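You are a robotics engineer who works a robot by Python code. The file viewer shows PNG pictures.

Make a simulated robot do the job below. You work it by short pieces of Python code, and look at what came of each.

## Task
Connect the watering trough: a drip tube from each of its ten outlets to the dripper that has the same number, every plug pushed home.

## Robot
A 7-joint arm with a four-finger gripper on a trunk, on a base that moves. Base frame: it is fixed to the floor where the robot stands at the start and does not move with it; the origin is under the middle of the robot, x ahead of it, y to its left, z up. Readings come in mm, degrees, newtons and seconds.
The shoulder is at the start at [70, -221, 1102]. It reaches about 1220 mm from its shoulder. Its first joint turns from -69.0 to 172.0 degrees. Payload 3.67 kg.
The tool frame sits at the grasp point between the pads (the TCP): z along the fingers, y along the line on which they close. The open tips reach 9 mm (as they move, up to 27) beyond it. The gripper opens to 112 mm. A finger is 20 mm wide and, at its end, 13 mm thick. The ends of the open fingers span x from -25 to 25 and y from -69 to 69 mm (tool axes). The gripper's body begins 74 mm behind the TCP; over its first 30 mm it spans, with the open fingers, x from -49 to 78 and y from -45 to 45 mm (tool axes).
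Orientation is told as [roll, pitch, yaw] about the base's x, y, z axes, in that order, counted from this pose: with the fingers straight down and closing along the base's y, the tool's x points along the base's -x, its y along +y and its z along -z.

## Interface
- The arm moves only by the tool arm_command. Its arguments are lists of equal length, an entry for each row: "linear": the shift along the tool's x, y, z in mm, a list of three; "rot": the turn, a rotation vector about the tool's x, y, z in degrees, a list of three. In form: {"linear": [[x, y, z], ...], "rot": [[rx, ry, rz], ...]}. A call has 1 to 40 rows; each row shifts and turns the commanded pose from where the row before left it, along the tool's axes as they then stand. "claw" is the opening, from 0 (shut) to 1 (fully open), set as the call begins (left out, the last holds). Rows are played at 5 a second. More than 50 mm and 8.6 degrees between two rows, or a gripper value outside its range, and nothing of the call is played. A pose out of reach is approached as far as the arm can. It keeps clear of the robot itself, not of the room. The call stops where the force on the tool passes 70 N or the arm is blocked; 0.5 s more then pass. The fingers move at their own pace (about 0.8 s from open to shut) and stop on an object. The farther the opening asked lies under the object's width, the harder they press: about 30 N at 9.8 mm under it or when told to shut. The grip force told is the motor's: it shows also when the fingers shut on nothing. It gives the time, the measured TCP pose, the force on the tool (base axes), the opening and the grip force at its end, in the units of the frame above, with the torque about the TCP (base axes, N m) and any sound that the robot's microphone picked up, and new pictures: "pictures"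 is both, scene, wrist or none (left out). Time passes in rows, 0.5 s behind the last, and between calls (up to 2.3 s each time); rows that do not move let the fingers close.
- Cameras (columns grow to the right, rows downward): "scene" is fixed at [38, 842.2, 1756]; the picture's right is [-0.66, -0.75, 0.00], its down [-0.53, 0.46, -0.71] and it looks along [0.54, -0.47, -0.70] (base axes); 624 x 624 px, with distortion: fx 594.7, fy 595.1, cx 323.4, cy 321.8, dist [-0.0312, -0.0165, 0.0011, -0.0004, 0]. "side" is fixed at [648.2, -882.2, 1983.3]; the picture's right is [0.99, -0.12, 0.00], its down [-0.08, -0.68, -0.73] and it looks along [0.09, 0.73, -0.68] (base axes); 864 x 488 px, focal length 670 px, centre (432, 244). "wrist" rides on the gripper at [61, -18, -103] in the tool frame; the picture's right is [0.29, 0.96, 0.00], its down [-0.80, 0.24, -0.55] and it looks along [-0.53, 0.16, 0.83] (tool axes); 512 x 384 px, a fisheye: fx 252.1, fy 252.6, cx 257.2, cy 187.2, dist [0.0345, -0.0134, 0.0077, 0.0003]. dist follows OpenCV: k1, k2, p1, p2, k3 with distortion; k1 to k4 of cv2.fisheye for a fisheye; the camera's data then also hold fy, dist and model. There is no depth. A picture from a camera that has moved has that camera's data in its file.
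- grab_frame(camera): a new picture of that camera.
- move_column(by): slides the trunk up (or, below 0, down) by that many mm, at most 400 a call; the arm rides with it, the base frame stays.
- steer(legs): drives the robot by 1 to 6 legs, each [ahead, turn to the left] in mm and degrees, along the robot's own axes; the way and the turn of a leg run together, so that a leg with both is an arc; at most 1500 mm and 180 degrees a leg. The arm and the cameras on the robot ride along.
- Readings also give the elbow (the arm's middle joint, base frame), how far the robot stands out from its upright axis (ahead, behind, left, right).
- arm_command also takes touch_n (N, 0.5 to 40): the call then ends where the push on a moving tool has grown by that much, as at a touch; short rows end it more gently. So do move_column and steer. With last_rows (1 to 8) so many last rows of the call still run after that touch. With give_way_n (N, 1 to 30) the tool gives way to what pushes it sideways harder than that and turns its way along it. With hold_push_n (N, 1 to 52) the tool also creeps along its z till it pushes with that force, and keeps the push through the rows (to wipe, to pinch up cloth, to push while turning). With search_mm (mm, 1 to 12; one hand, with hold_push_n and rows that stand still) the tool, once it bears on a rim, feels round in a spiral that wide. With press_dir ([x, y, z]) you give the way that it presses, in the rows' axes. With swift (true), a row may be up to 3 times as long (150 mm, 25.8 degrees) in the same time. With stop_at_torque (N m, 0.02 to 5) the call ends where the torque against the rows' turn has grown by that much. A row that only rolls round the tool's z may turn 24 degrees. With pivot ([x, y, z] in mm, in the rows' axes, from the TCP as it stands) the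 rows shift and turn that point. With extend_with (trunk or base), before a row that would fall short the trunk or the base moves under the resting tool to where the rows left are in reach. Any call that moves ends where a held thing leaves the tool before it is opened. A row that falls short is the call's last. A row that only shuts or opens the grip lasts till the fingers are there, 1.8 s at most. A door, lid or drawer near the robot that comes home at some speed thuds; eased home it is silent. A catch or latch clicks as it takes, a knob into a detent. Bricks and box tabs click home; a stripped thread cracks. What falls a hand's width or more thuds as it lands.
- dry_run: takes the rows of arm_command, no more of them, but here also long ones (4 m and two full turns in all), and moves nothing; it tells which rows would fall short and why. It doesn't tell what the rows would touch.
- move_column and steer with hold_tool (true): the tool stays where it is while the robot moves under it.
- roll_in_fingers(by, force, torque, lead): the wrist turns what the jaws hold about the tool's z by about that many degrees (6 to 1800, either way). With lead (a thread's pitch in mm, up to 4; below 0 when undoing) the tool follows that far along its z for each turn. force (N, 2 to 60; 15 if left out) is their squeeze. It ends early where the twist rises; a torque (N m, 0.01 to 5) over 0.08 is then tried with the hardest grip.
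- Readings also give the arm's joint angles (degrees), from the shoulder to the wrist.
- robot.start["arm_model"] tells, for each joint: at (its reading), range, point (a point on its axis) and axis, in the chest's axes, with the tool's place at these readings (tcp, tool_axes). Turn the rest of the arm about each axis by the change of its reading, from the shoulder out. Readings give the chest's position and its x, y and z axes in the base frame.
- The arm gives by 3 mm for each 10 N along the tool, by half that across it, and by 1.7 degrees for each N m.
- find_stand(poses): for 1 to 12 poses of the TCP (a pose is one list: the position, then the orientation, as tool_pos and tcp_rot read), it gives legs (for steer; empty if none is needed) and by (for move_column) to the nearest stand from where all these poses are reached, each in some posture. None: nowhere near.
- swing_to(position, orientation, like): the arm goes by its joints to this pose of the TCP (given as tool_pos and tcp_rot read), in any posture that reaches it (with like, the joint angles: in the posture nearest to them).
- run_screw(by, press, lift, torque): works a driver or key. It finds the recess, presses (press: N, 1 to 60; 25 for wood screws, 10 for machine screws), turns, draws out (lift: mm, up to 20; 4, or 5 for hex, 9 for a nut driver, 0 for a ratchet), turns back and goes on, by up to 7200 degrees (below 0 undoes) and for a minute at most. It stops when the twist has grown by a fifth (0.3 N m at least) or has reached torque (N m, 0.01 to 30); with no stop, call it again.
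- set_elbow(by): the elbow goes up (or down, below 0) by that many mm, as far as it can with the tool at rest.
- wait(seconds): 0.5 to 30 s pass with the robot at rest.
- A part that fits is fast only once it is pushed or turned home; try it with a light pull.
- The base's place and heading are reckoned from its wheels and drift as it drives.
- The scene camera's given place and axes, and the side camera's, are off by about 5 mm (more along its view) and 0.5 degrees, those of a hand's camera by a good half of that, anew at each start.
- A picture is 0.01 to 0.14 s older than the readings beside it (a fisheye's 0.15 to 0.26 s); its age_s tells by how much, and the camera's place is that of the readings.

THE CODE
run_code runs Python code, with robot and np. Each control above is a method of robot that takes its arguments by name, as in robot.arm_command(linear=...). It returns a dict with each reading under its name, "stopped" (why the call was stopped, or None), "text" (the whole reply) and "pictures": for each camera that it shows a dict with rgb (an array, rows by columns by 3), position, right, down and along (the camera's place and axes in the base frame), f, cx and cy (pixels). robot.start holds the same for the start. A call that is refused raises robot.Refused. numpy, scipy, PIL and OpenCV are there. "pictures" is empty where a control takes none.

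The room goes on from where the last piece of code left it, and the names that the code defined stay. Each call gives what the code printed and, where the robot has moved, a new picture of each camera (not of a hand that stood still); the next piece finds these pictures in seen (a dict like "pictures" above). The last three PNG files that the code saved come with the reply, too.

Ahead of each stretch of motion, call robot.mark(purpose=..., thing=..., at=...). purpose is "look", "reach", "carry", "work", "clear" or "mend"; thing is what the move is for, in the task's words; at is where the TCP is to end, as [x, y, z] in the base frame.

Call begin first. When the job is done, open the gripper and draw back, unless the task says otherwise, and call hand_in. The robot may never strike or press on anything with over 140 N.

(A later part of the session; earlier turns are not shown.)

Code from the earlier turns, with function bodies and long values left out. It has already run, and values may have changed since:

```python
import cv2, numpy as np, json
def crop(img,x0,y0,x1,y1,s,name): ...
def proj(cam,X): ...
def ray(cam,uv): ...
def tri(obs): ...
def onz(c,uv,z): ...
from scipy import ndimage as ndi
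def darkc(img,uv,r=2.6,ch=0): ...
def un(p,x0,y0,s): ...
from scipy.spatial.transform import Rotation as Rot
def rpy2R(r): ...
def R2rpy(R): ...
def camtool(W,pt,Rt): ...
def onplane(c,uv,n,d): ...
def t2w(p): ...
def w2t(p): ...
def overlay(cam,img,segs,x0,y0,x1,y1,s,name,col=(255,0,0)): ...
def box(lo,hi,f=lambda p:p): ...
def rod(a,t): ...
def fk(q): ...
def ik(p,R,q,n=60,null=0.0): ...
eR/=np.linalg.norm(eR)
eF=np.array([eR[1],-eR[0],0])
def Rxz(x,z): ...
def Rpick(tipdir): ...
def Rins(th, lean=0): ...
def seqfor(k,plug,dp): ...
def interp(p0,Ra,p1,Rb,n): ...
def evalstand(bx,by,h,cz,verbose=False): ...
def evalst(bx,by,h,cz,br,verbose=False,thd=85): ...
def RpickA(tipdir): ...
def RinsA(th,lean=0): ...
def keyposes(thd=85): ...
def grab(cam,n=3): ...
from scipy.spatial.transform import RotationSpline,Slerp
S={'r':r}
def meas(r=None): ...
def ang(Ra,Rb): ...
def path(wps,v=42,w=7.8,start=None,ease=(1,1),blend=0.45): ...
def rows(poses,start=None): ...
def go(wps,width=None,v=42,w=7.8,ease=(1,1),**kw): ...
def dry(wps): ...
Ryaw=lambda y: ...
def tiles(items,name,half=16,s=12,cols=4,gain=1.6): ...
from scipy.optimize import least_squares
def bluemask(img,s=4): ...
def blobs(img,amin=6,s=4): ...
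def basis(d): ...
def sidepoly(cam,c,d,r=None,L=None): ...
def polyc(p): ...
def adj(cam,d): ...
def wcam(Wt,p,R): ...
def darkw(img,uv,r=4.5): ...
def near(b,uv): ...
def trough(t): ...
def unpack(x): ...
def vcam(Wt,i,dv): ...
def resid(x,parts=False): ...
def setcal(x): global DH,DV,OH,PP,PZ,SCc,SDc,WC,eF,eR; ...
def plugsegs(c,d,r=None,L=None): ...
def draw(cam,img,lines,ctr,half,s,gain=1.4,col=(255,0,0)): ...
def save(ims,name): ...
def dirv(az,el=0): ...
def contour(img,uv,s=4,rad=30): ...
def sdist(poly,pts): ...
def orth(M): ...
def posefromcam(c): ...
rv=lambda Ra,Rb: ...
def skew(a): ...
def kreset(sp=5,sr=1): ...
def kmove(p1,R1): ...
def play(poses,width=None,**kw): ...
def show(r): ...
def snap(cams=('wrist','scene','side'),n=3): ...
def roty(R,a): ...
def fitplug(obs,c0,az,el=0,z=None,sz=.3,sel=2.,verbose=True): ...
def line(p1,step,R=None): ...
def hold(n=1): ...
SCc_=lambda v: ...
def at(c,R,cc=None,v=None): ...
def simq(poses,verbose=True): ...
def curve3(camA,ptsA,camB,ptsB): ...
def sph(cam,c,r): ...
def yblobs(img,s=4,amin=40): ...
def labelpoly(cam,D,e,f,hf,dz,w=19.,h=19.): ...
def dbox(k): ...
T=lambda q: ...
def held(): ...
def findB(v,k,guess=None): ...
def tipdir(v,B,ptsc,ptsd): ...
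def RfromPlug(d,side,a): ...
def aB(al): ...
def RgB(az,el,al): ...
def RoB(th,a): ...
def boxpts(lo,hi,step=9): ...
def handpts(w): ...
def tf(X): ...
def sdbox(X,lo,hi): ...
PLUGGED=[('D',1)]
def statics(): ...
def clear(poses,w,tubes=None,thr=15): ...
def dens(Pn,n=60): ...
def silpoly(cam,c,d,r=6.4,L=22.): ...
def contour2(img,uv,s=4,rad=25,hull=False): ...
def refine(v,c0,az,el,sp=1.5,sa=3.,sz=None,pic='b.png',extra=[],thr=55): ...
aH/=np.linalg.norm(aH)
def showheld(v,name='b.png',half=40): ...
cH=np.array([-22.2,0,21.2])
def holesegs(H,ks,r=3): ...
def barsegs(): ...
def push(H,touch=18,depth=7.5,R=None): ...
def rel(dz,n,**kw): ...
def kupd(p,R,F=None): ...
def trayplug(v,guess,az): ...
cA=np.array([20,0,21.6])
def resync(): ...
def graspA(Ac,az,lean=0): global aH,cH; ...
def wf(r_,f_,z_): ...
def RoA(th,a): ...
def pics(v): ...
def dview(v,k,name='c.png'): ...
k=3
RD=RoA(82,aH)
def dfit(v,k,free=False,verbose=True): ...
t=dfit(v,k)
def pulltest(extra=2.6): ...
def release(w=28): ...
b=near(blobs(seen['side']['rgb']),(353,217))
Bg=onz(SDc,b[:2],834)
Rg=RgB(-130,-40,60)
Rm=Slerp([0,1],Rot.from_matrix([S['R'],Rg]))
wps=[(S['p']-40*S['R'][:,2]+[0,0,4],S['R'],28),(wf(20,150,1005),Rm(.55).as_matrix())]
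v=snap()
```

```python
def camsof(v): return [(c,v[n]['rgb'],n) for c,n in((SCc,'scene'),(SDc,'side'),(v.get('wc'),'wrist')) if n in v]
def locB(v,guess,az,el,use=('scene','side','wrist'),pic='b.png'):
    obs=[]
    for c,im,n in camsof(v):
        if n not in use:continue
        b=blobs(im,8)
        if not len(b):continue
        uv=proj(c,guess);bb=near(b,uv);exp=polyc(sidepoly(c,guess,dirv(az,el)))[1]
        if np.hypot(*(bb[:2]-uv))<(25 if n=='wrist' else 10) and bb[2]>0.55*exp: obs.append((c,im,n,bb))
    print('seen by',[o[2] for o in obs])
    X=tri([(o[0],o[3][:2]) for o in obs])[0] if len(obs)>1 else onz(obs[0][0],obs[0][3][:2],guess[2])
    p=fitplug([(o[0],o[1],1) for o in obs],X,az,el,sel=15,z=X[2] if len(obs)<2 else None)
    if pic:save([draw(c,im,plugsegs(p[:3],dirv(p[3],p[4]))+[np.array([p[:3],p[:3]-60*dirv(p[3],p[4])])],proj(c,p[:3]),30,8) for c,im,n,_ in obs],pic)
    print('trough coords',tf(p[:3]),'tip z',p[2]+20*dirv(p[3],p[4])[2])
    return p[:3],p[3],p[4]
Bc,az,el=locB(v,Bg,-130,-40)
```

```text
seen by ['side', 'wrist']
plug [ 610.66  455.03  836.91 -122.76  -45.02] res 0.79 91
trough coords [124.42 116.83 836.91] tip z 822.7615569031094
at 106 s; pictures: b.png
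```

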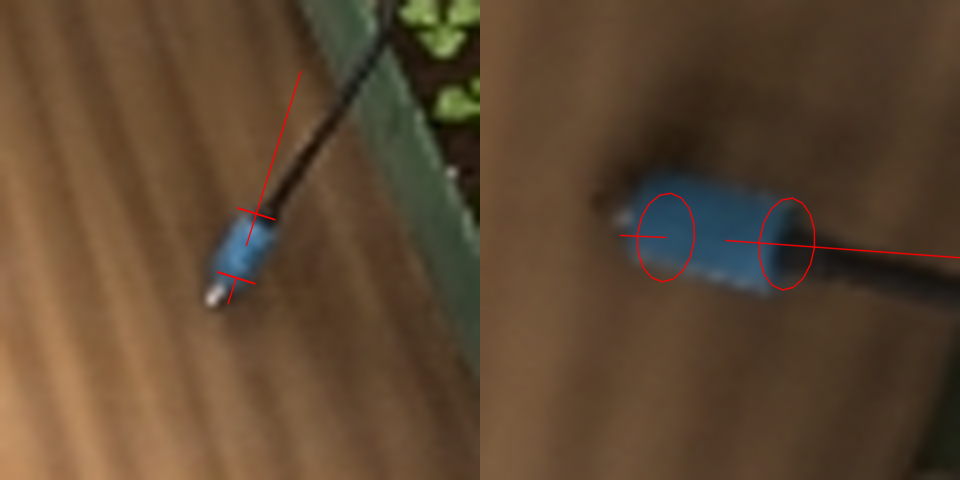

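```python
def tubept(im,cam,X,cen,d0,dist=36):
    g=im.astype(float).mean(-1);dv=proj(cam,X-dist*d0)-proj(cam,X);a0=np.arctan2(dv[1],dv[0])
    ppm=np.linalg.norm(proj(cam,X+basis(X-cam['position'])[1])-proj(cam,X));L=max(np.linalg.norm(dv),20*ppm);best=[]
    A=a0+np.radians(np.arange(-50,50.1,.25));rr=np.linspace(.72,1.15,12)*L
    for a in A:
        u=np.array([np.cos(a),np.sin(a)]);n=np.array([-u[1],u[0]]);P_=cen+rr[:,None]*u
        s=lambda o:ndi.map_coordinates(g,(P_+o*ppm*n).T[::-1],order=1,mode='nearest').mean()
        best.append((s(-1.3)+s(0)+s(1.3))/3-(s(-4.5)+s(4.5))/2)
    a=A[np.argmin(ndi.gaussian_filter1d(best,3))];return cen+L*np.array([np.cos(a),np.sin(a)])
def locB(v,guess,az,el,use=('scene','side','wrist'),pic='b.png'):
    obs=[]
    for c,im,n in camsof(v):
        if n not in use:continue
        b=blobs(im,8)
        if not len(b):continue
        uv=proj(c,guess);bb=near(b,uv);exp=polyc(sidepoly(c,guess,dirv(az,el)))[1]
        if np.hypot(*(bb[:2]-uv))<(25 if n=='wrist' else 10) and bb[2]>0.55*exp: obs.append((c,im,n,bb))
    X=tri([(o[0],o[3][:2]) for o in obs])[0] if len(obs)>1 else onz(obs[0][0],obs[0][3][:2],guess[2])
    cts=[contour(o[1],o[3][:2]) for o in obs];p=np.r_[X,az,el,np.zeros(2*len(obs))]
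    for it in range(2):
        tp=[tubept(o[1],o[0],p[:3],proj(o[0],p[:3])+p[5+2*i:7+2*i],dirv(p[3],p[4])) for i,o in enumerate(obs)]
        def f(p):
            d=dirv(p[3],p[4]);out=[[(p[4]-el)/12,(p[2]+20*d[2]-822)/2.5]]
            for i,o in enumerate(obs):
                off=p[5+2*i:7+2*i];c=o[0];a=proj(c,p[:3])+off;b=proj(c,p[:3]-36*d)+off;u=(b-a)/np.linalg.norm(b-a)
                out+=[sdist(sidepoly(c,p[:3],d,6.1,23)+off,cts[i])*np.sqrt(12/len(cts[i]))/.5,off/(1.2 if o[2]=='wrist' else .6),[(u[0]*(tp[i]-a)[1]-u[1]*(tp[i]-a)[0])/.4]]
            return np.concatenate(out)
        p=least_squares(f,p,loss='soft_l1').x
    if pic:save([draw(c,im,plugsegs(p[:3],dirv(p[3],p[4]))+[np.array([p[:3],p[:3]-60*dirv(p[3],p[4])])],proj(c,p[:3]),30,8) for c,im,n,_ in obs],pic)
    print('seen by',[o[2] for o in obs],p,'trough coords',tf(p[:3]),'tip z',p[2]+20*dirv(p[3],p[4])[2])
    return p[:3],p[3],p[4]
Bc,az,el=locB(v,Bg,-135,-40)
```

```text
seen by ['side', 'wrist'] [ 611.35  452.75  835.35 -134.99  -47.17   -0.79   -0.28    0.46   -0.22] trough coords [126.8  116.63 835.35] tip z 820.684477089041
at 106 s; pictures: b.png
```

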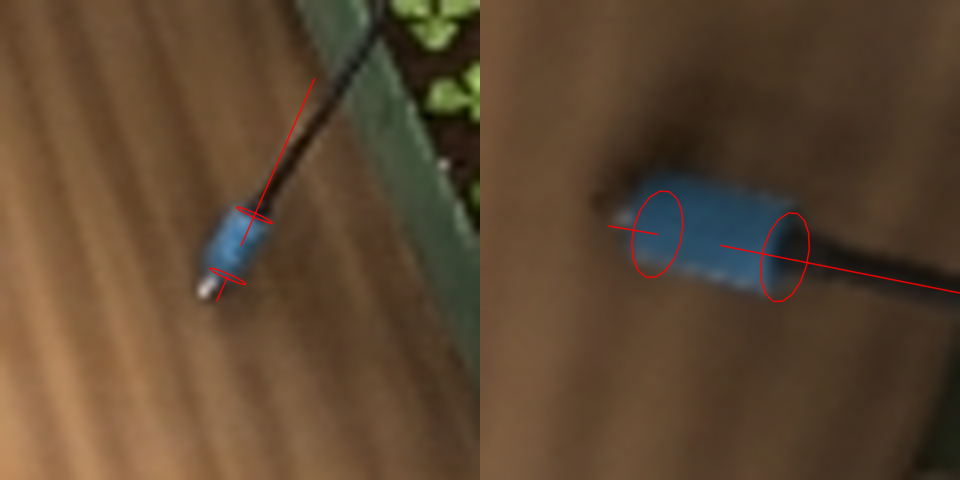

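```python
def bluemask(img,s=4):
    a=cv2.resize(img.astype(np.float32),None,fx=s,fy=s,interpolation=cv2.INTER_CUBIC)
    R_,G_,B_=a[...,0],a[...,1],a[...,2]
    m=(B_-R_>np.minimum(14,0.15*B_))&(B_>G_*1.04)&(B_>36)
    mx=ndi.maximum_filter(np.where(m,B_,0),size=9*s)
    return m&(B_>0.5*mx)&(ndi.maximum_filter(np.where(m,B_-R_,0),size=9*s)>25)
def locB(v,guess,az,el,use=('scene','side','wrist'),pic='b.png'):
    obs=[]
    for c,im,n in camsof(v):
        if n not in use:continue
        b=blobs(im,8)
        if not len(b):continue
        uv=proj(c,guess);bb=near(b,uv);exp=polyc(sidepoly(c,guess,dirv(az,el)))[1]
        if np.hypot(*(bb[:2]-uv))<(25 if n=='wrist' else 10) and bb[2]>0.55*exp: obs.append((c,im,n,bb))
    X=tri([(o[0],o[3][:2]) for o in obs])[0] if len(obs)>1 else onz(obs[0][0],obs[0][3][:2],guess[2])
    cts=[contour(o[1],o[3][:2]) for o in obs];p=np.r_[X,az,el,np.zeros(2*len(obs))]
    for it in range(2):
        cen=[o[3][:2]-polyc(sidepoly(o[0],p[:3],dirv(p[3],p[4])))[0]+proj(o[0],p[:3]) for o in obs]
        tp=[tubept(o[1],o[0],p[:3],cen[i],dirv(p[3],p[4])) for i,o in enumerate(obs)]
        def f(p):
            d=dirv(p[3],p[4]);out=[[(p[4]-el)/12,(p[2]+20*d[2]-822)/2.5]]
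            for i,o in enumerate(obs):
                off=p[5+2*i:7+2*i];c=o[0];a=proj(c,p[:3]);b=proj(c,p[:3]-36*d);u=(b-a)/np.linalg.norm(b-a);w=tp[i]-cen[i]
                out+=[sdist(sidepoly(c,p[:3],d,6.1,23)+off,cts[i])*np.sqrt(12/len(cts[i]))/.5,off/(1.2 if o[2]=='wrist' else .6),[(u[0]*w[1]-u[1]*w[0])/.4]]
            return np.concatenate(out)
        p=least_squares(f,p).x
    if pic:
        ims=[]
        for i,(c,im,n,_) in enumerate(obs):
            a=draw(c,im,plugsegs(p[:3],dirv(p[3],p[4]))+[np.array([p[:3],p[:3]-60*dirv(p[3],p[4])])],proj(c,p[:3]),30,8);u0=np.round(proj(c,p[:3]))-30
            for q in list(cts[i])+[tp[i],cen[i]]: cv2.circle(a,tuple(int(t) for t in (q-u0+.5)*8),2,(0,255,0),-1)
            ims.append(a)
        save(ims,pic)
    print('seen by',[o[2] for o in obs],p,'trough coords',tf(p[:3]),'tip z',p[2]+20*dirv(p[3],p[4])[2])
    return p[:3],p[3],p[4]
Bc,az,el=locB(v,Bg,-135,-40)
```

```text
seen by ['side', 'wrist'] [ 609.59  455.24  835.42 -149.02  -43.36   -0.2    -0.01    0.36   -0.  ] trough coords [123.98 117.82 835.42] tip z 821.6905163102002
at 106 s; pictures: b.png
```

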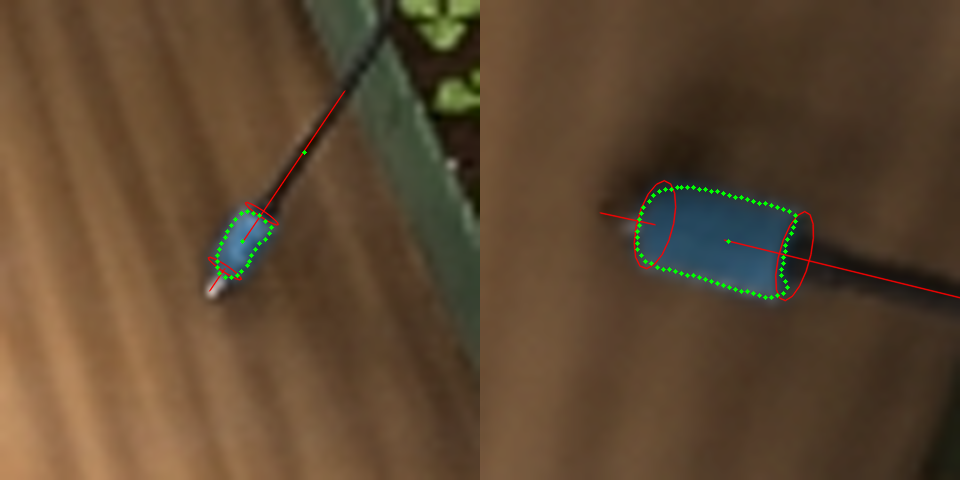

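```python
cB=np.array([-20.5,0,22.3])
def preB(Bc,az,el,AL=61,via=[],w=38,tubes=None,run=True):
    Rg=RgB(az,el,AL);pg=Bc-Rg@cB
    wps=via+[(pg-70*Rg[:,2]+12*dirv(az),Rg),(pg-13*Rg[:,2],Rg,22)]
    clear(path(wps+[(pg,Rg)]),w,tubes);simq(path(wps))
    if not run:return
    robot.mark(purpose='reach',thing='loose plug of the tube',at=[float(q) for q in pg])
    r=go(wps,width=w);v=snap();out=refine(v,Bc,az,el,sa=2.5);print('in tool',S['R'].T@(out[0]-S['p']),S['R'].T@dirv(*out[1:]));return v,out
def graspB(Bc,az,el,AL=61):
    global cH,aH
    Rg=RgB(az,el,AL);pg=Bc-Rg@cB
    r=play(line(pg,7,Rg),width=25)
    v=snap(('wrist',));B3,az,el=refine(v,Bc,az,el,sp=1,sa=2,pic=None)
    cH=S['R'].T@(B3-S['p']);aH=S['R'].T@dirv(az,el);print('in tool',cH,aH)
    r=play(hold(1),width=0)
    cH[1]=0;aH[1]=0;aH/=np.linalg.norm(aH);v2=snap(('wrist',))
    save([draw(WC,vv['wrist']['rgb'],plugsegs(cH,aH,6.2,22.4),proj(WC,cH),36,8,gain=2) for vv in(v,v2)],'c.png')
v,out=preB(Bc,az,el)
```

```text
clear(16 rows): {('fing', 'trough'): (2.8, 16), ('fing', 'table'): (9.2, 16)}
min [109.  16.  53.  93.  82.  60.  16.] max [116.  42.  54. 105.  91.  96.  78.] err 1.1368683772161603e-15
t 109.8 pos [619.1 460.6 874.3] err [-0.01 -0.36 -0.4 ] 0.34 F [0.3, 0.2, 0.7] T [-0.01, -0.03, 0.03] w 37.6 0.1 q [103, 44, 63, 102, 81, 67, 76] elb [632, -19, 1243] stop: None
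refined [ 609.55  454.91  835.43 -149.52  -44.05   -0.25] shift [-0.04 -0.33  0.01] res 0.15
in tool [-21.13  -0.29  35.23] [-0.87 -0.01  0.5 ]
at 110 s; pictures: scene, wrist, side, b.png
```

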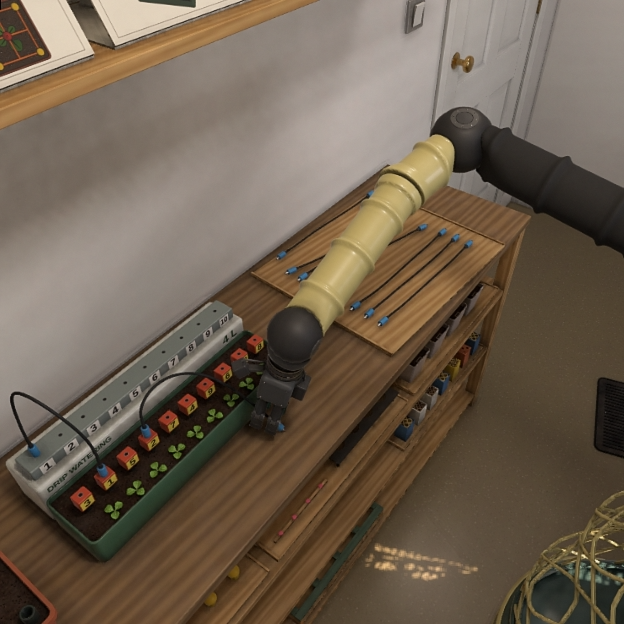

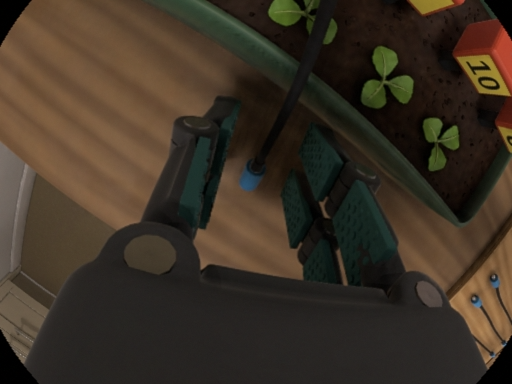

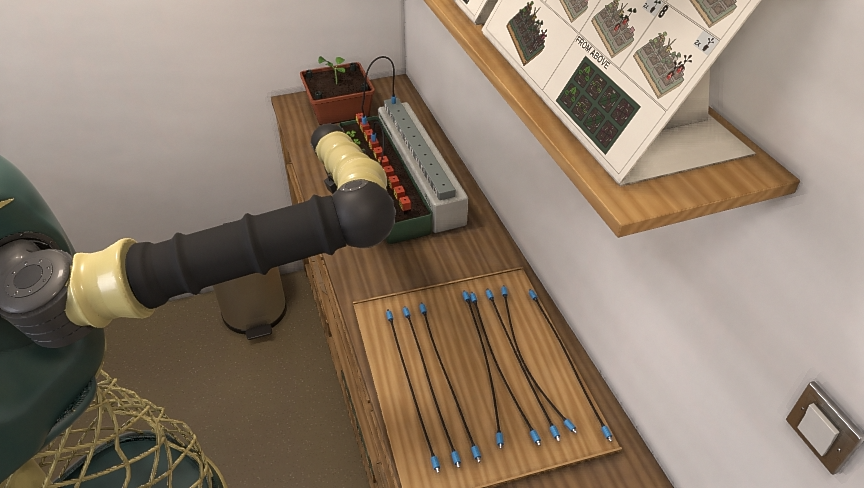

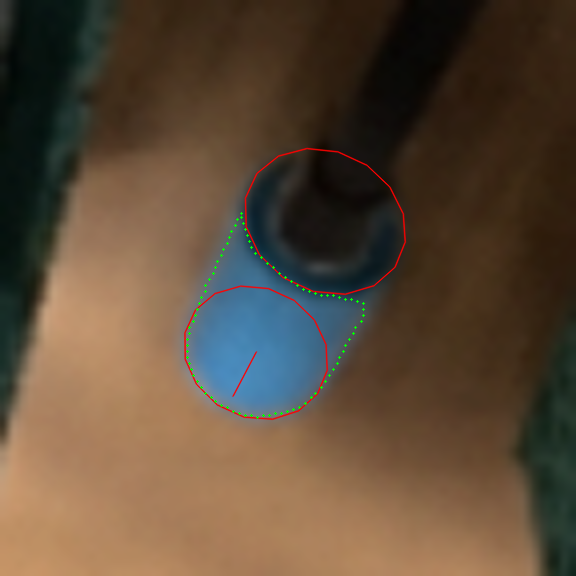

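```python
graspB(*out)
```

```text
t 110.7 pos [622.7 461.8 862.8] err [ 1.08 -0.22  0.51] 0.19 F [0.4, -0.4, 1.1] T [0.0, 0.01, -0.01] w 25.1 0.0 q [102, 44, 63, 101, 79, 66, 78] elb [633, -17, 1242] stop: None
refined [ 610.46  454.7   835.35 -150.17  -44.47   -0.67] shift [ 0.91 -0.21 -0.08] res 0.22
in tool [-20.24   0.9   22.54] [-0.87 -0.01  0.49]
t 111.2 pos [622.4 462.3 862.4] err [ 0.6  -0.11  0.02] 0.17 F [0.4, -0.7, -0.3] T [-0.01, 0.0, -0.02] w 12.8 29.8 q [102, 44, 63, 101, 79, 66, 78] elb [633, -17, 1242] stop: None
    mean force: [0.51, 0.2, -0.1]
at 111 s; pictures: scene, wrist, side, c.png
```

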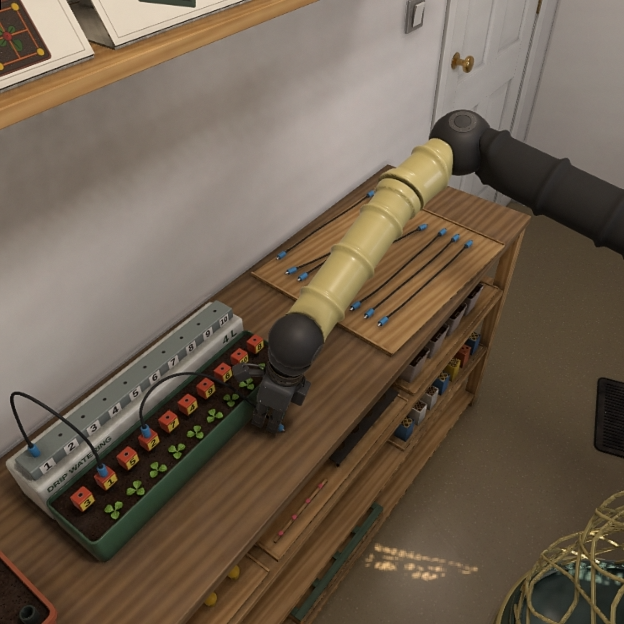

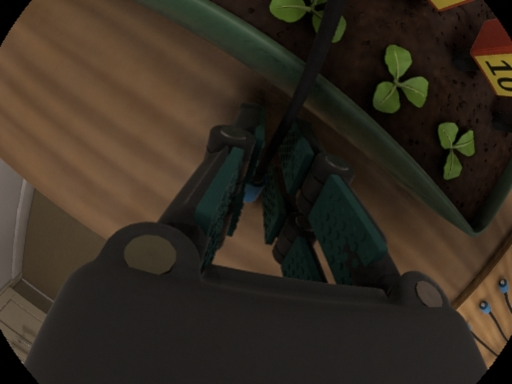

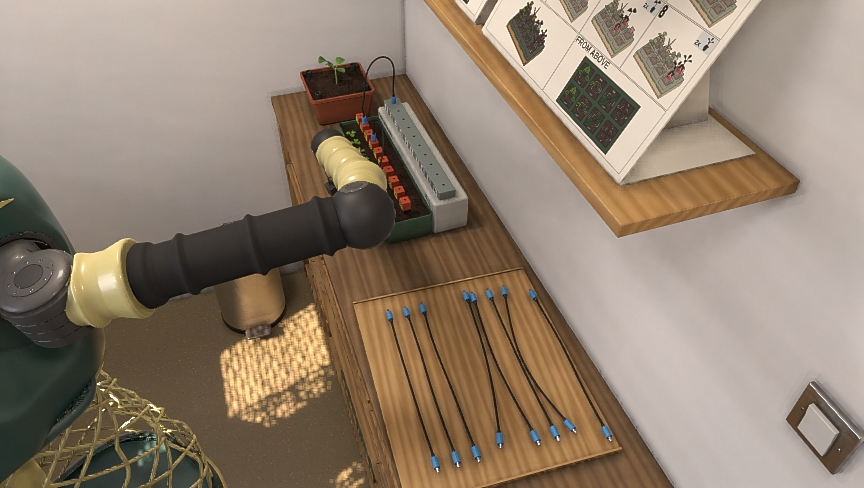

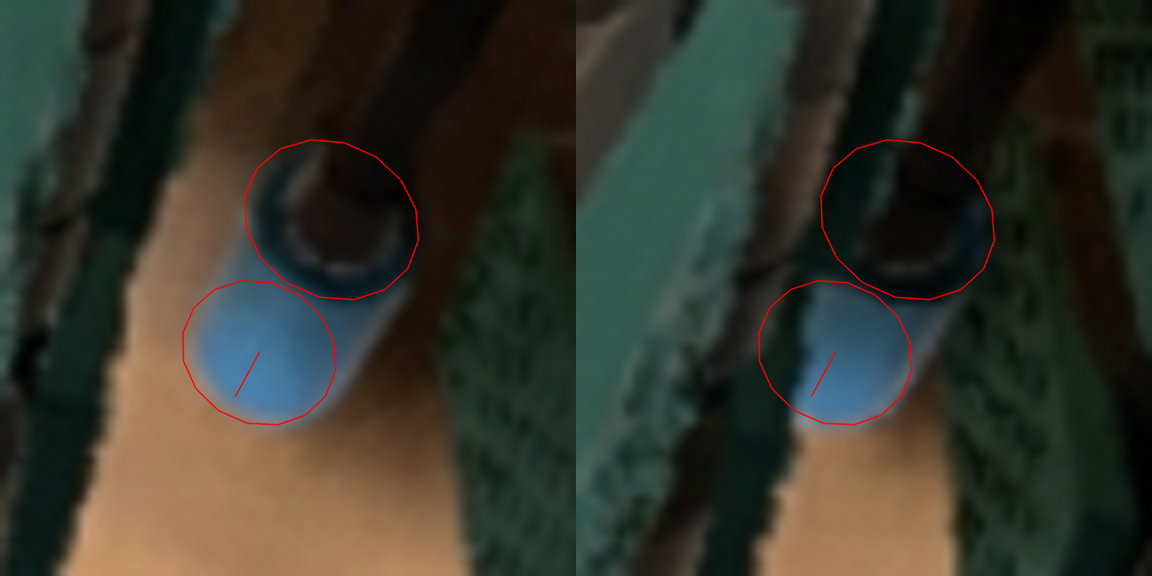

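```python
def ofit(v,o,ks=None,dk=None):
    cam=v['wc'];img=v['wrist']['rgb'];out=[]
    for ty,H,js in(('O',OH,ks if ks is not None else [o+1]),('D',DH,dk or [])):
        for j in js:
            uv=proj(cam,H[j]);g=ndi.gaussian_filter(img.astype(float).mean(-1),2);u,w=int(round(uv[0])),int(round(uv[1]))
            P_=g[w-7:w+8,u-7:u+8]/ndi.gaussian_filter(img.astype(float).mean(-1),6)[w-7:w+8,u-7:u+8];i=np.unravel_index(P_.argmin(),P_.shape)
            q=darkw(img,(u-7+i[1],w-7+i[0]),6.5 if ty=='O' else 4.5);d=onz(cam,q,H[j][2]+ZB)-H[j];out.append(d*[1,1,0])
            print(ty,j,'pix',q,'offset right %.2f front %.2f'%(d@eR,d@eF))
    return out
ZB=1.
def oview(v,name='c.png'):
    p,R=v['est'];save([draw(v['wc'],v['wrist']['rgb'],holesegs(OH,range(10))+holesegs(DH,range(10))+barsegs()+plugsegs(p+R@cH,R@aH),(220,170),150,4,gain=1.8)],name)
def carryB(o,k,th=10,mids=None,tubes=None,run=True,hov=12):
    RO=RoB(th,aH);Rm=Slerp([0,1],Rot.from_matrix([S['R'],RO]));rk=tf(DH[k])[0]
    if mids is None: mids=[(wf(rk+135,5,1005),.5),(OH[o]+[0,0,55]+max(60,rk+30-tf(OH[o])[0])*eR+5*eF,1)]
    wps=[at(held()+[0,0,70]+6*eF,S['R'],v=28)]+[at(m,Rm(s).as_matrix()) for m,s in mids]+[at(OH[o]+[0,0,29]+hov*eR,RO,v=20)]
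    clear(path(wps+[at(OH[o]+[0,0,11],RO)],v=34),13,tubes);simq(path(wps))
    if not run:return
    robot.mark(purpose='carry',thing='second plug of the tube to outlet %d'%(o+1),at=[float(t) for t in OH[o]+[0,0,11]-RO@cH])
    r=go(wps,v=34);v=snap();pics(v);oview(v);return v,RO
o=1
v,RO=carryB(o,k)
off=ofit(v,o)
```

```text
clear(20 rows): {('fing', 'table'): (9.2, 0), ('fing', 'trough'): (6.7, 0), ('fing', 'bar'): (4.7, 20)}
min [ 84.  29.  63.  54.  80.  30. -37.] max [108.  49.  95. 102. 116.  69.  78.] err 1.5158245029548805e-15
t 115.5 pos [ 765.3  757.7 1002.7] err [-1.69 -1.37  0.24] 0.15 F [0.9, 0.6, -0.2] T [-0.01, 0.05, 0.03] w 12.8 29.7 q [84, 29, 95, 55, 116, 33, -37] elb [599, 114, 1128] stop: None
O 2 pix [245.36 249.82] offset right -0.94 front -1.00
at 116 s; pictures: scene, wrist, side, a.png, b.png, c.png
```

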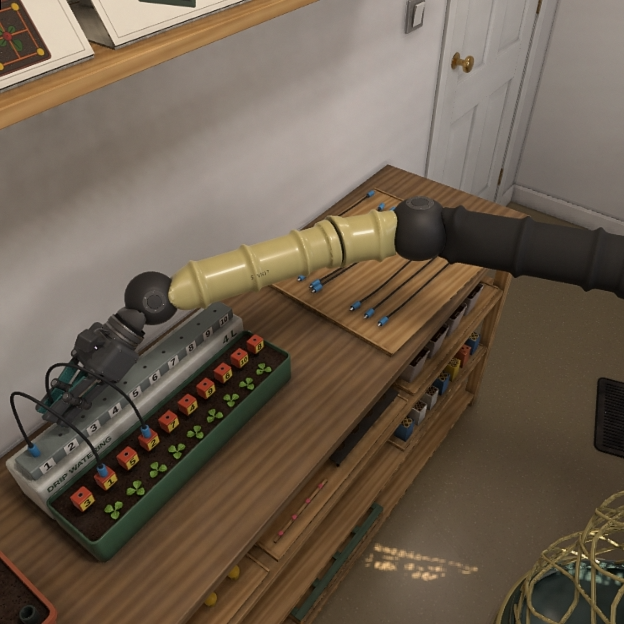

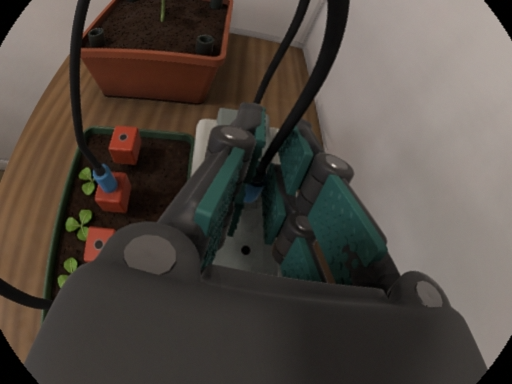

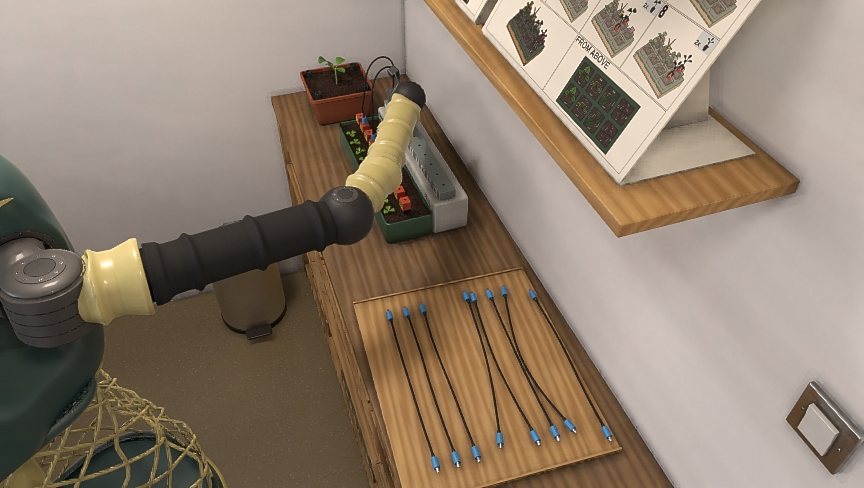

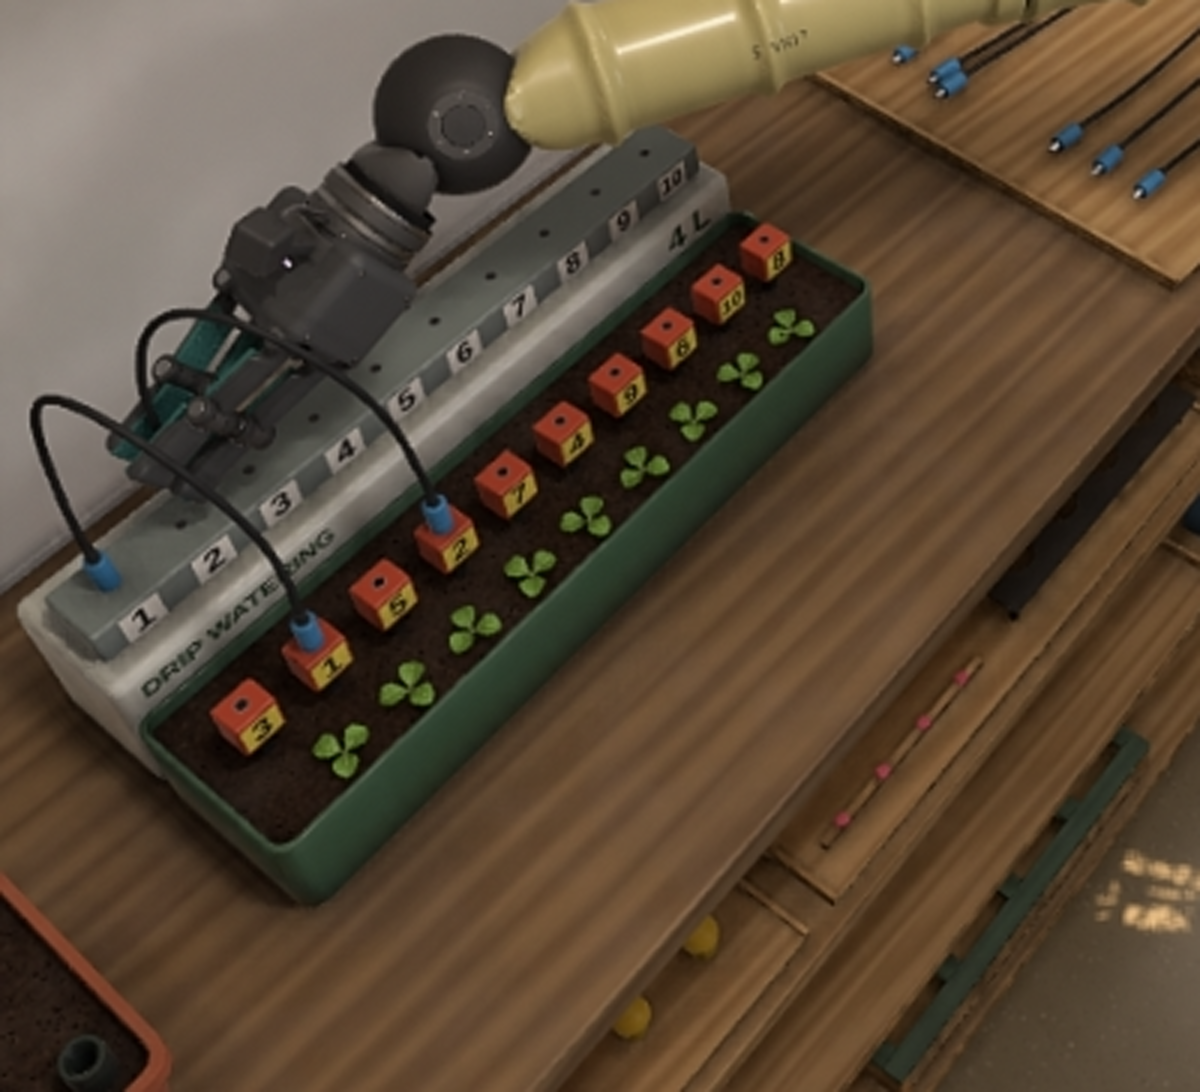

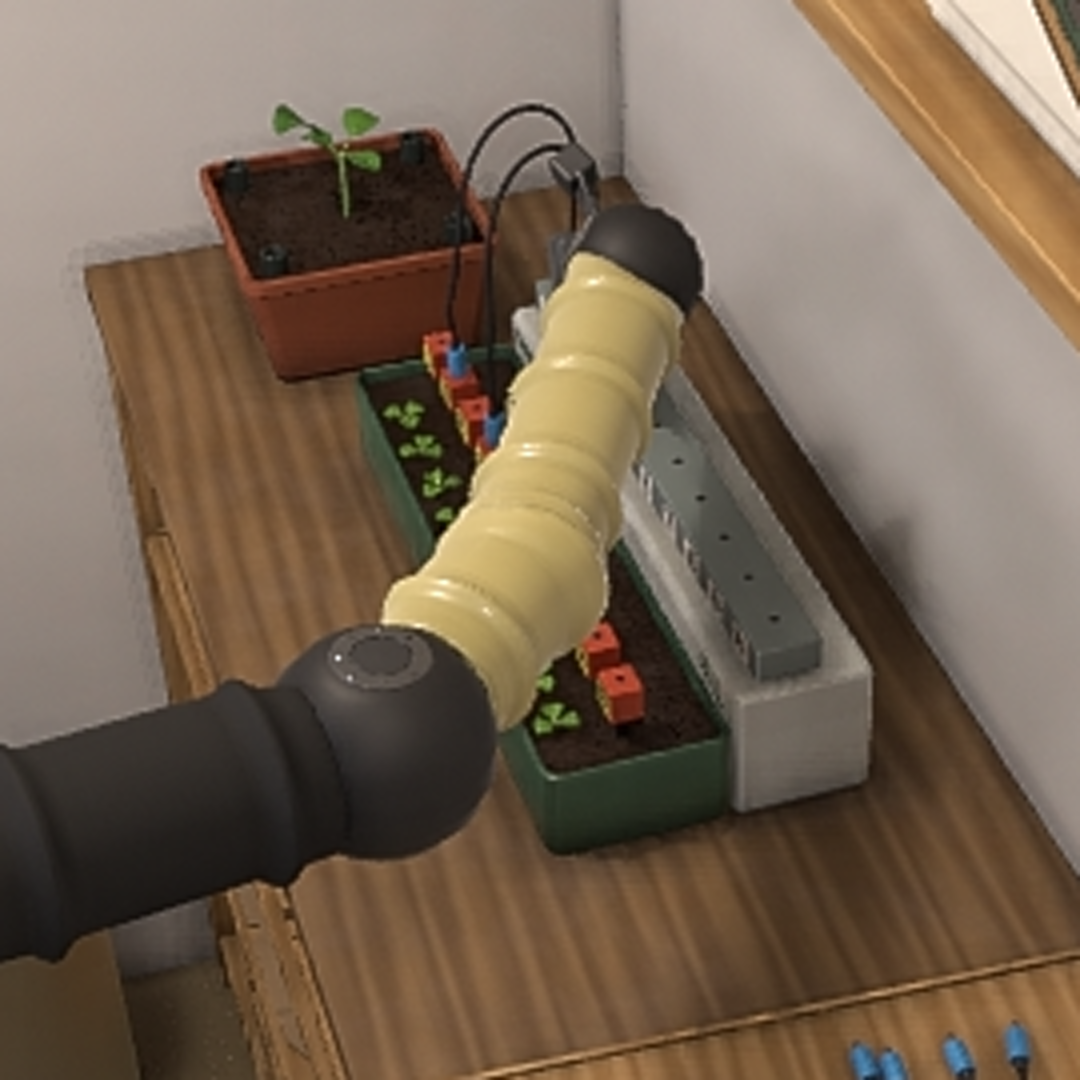

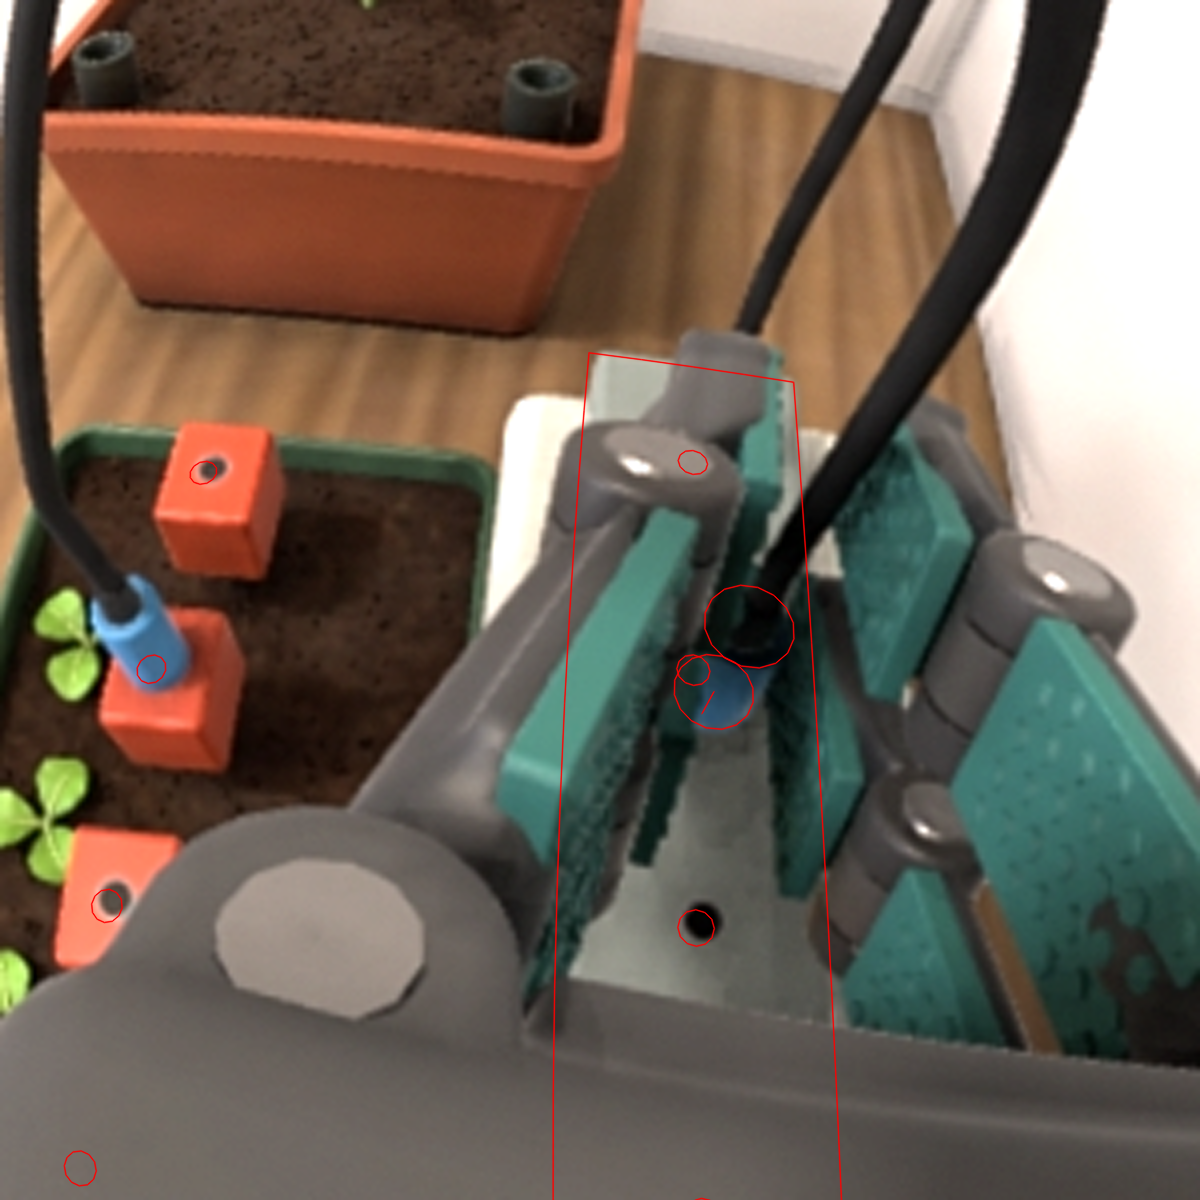

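```python
def pushO(o,off,depth=3.5):
    robot.mark(purpose='work',thing='plug into outlet %d'%(o+1),at=[float(q) for q in OH[o]+[0,0,11]-S['R']@cH])
    return push(OH[o]+off,touch=18,depth=depth)
r=pushO(o,off[0])
```

```text
t 118.8 pos [765.  770.7 985.5] err [-0.18 -1.22  8.54] 0.79 F [1.2, 3.1, 15.8] T [0.25, -0.02, -0.02] w 12.8 29.7 q [82, 27, 96, 52, 117, 32, -40] elb [592, 131, 1112] stop: None
    heard: snap
plug centre: right 0.9 front 0.2 up 12.2 F right -2.8 front -1.8 up 15.8
at 119 s; pictures: scene, wrist, side
```

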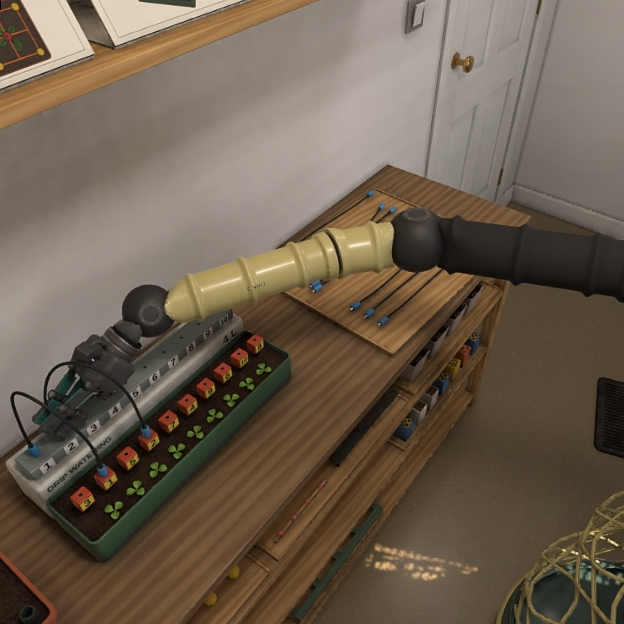

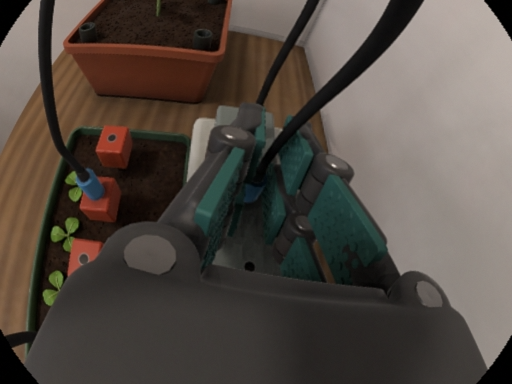

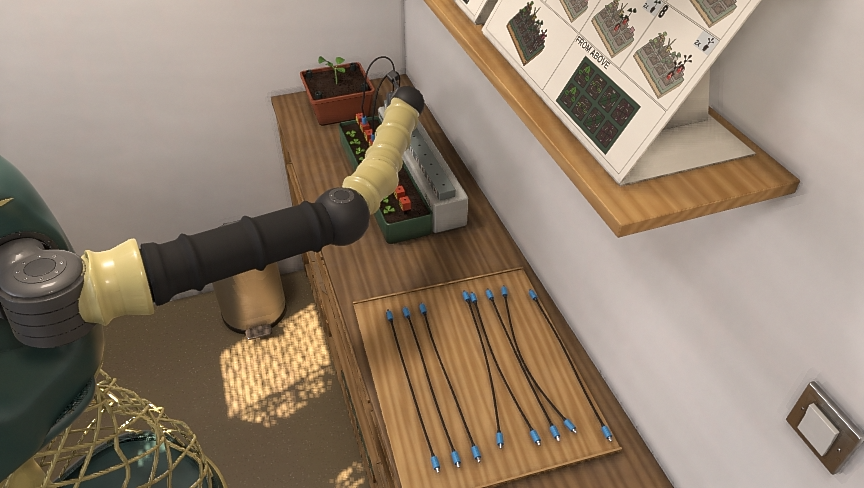

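```python
def trayplugs(v):
    bs=blobs(v['scene']['rgb'],8);bd=blobs(v['side']['rgb'],10);c=[]
    for a in bs:
        for b in bd:
            X,e=tri([(SCc,a[:2]),(SDc,b[:2])])
            if e[0]<2.5 and 827<X[2]<840 and X[1]<200 and X[0]>600: c.append(X)
    c=np.array(c);return c[np.lexsort((c[:,0],c[:,1]<0))]
def toTray(o,Ac,az,back=130,w=28,run=True,hov=14):
    Rg=RpickA(dirv(az));pg=np.r_[Ac[:2],834.6]-Rg@cA
    Rm=Slerp([0,1],Rot.from_matrix([S['R'],Rg]));p1=S['p']-back*S['R'][:,2]
    wps=[(S['p']-35*S['R'][:,2],S['R'],24),(p1,S['R']),((p1+pg)/2*[1,1,0]+[0,0,1030],Rm(.55).as_matrix()),(pg+[0,0,70],Rg),(pg+[0,0,hov],Rg,22)]
    clear(path(wps),w);simq(path(wps))
    if not run:return
    robot.mark(purpose='reach',thing='next drip tube on the tray',at=[float(t) for t in pg])
    r=go(wps,width=w);v=snap();pics(v)
    A2,az,el=refine(v,np.r_[Ac[:2],834.6],az,0,sz=.7,sa=1.5,pic='c.png');print('in tool',S['R'].T@(A2-S['p']));return v,A2,az
print(trayplugs(v))
Ac,az=trayplug(v,PP[1],98)
r=pulltest(3.2);PLUGGED.append(('O',o))
robot.mark(purpose='clear',thing='plug in outlet %d'%(o+1),at=[float(t) for t in S['p']-130*S['R'][:,2]])
release()
v,Ac,az=toTray(o,Ac,az)
```

```text
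[[ 672.89  102.5   837.29]
 [ 711.63  106.86  837.09]
 [ 749.91  112.36  837.39]
 [ 861.39  134.65  837.47]
 [ 910.09  140.06  833.26]
 [ 995.47 -223.71  837.11]
 [1061.87 -248.14  836.98]]
plug [674.19 102.85 833.83  97.48  -0.01] res 0.3 60
t 119.6 pos [765.6 769.4 985.7] err [ 0.42 -2.51 -3.  ] 0.23 F [-0.8, -0.7, -3.9] T [-0.05, -0.03, 0.0] w 12.8 30.1 q [83, 27, 96, 52, 116, 33, -39] elb [594, 134, 1119] stop: None
pull 3.9 N, rose 0.2
t 120.4 pos [765.7 771.4 987.9] err [ 0.49 -0.43 -0.76] 0.15 F [0.8, 0.5, 0.6] T [0.01, 0.02, 0.04] w 28.1 0.0 q [83, 27, 96, 52, 117, 33, -39] elb [592, 135, 1121] stop: None
    mean force: [-0.41, -0.87, -1.34]
clear(23 rows): {('fing', 'bar'): (8.1, 0), ('fing', 'plugO1'): (5.7, 0)}
min [ 83.  28.  66.  53.  86.  33. -38.] max [106.  86.  95. 117. 116.  85. -15.] err 1.1368683772161603e-15
t 125.4 pos [675.6  83.1 869.7] err [-1.2   0.08 -0.5 ] 0.29 F [0.3, 0.3, 0.6] T [0.05, 0.0, -0.03] w 28.1 0.0 q [104, 86, 65, 117, 86, 80, -18] elb [549, -376, 1181] stop: None
refined [673.66 103.79 834.68  97.64  -0.46  -0.03] shift [-0.53  0.93  0.08] res 0.23
in tool [20.61  0.53 34.52]
at 125 s; pictures: scene, wrist, side, a.png, b.png, c.png
```

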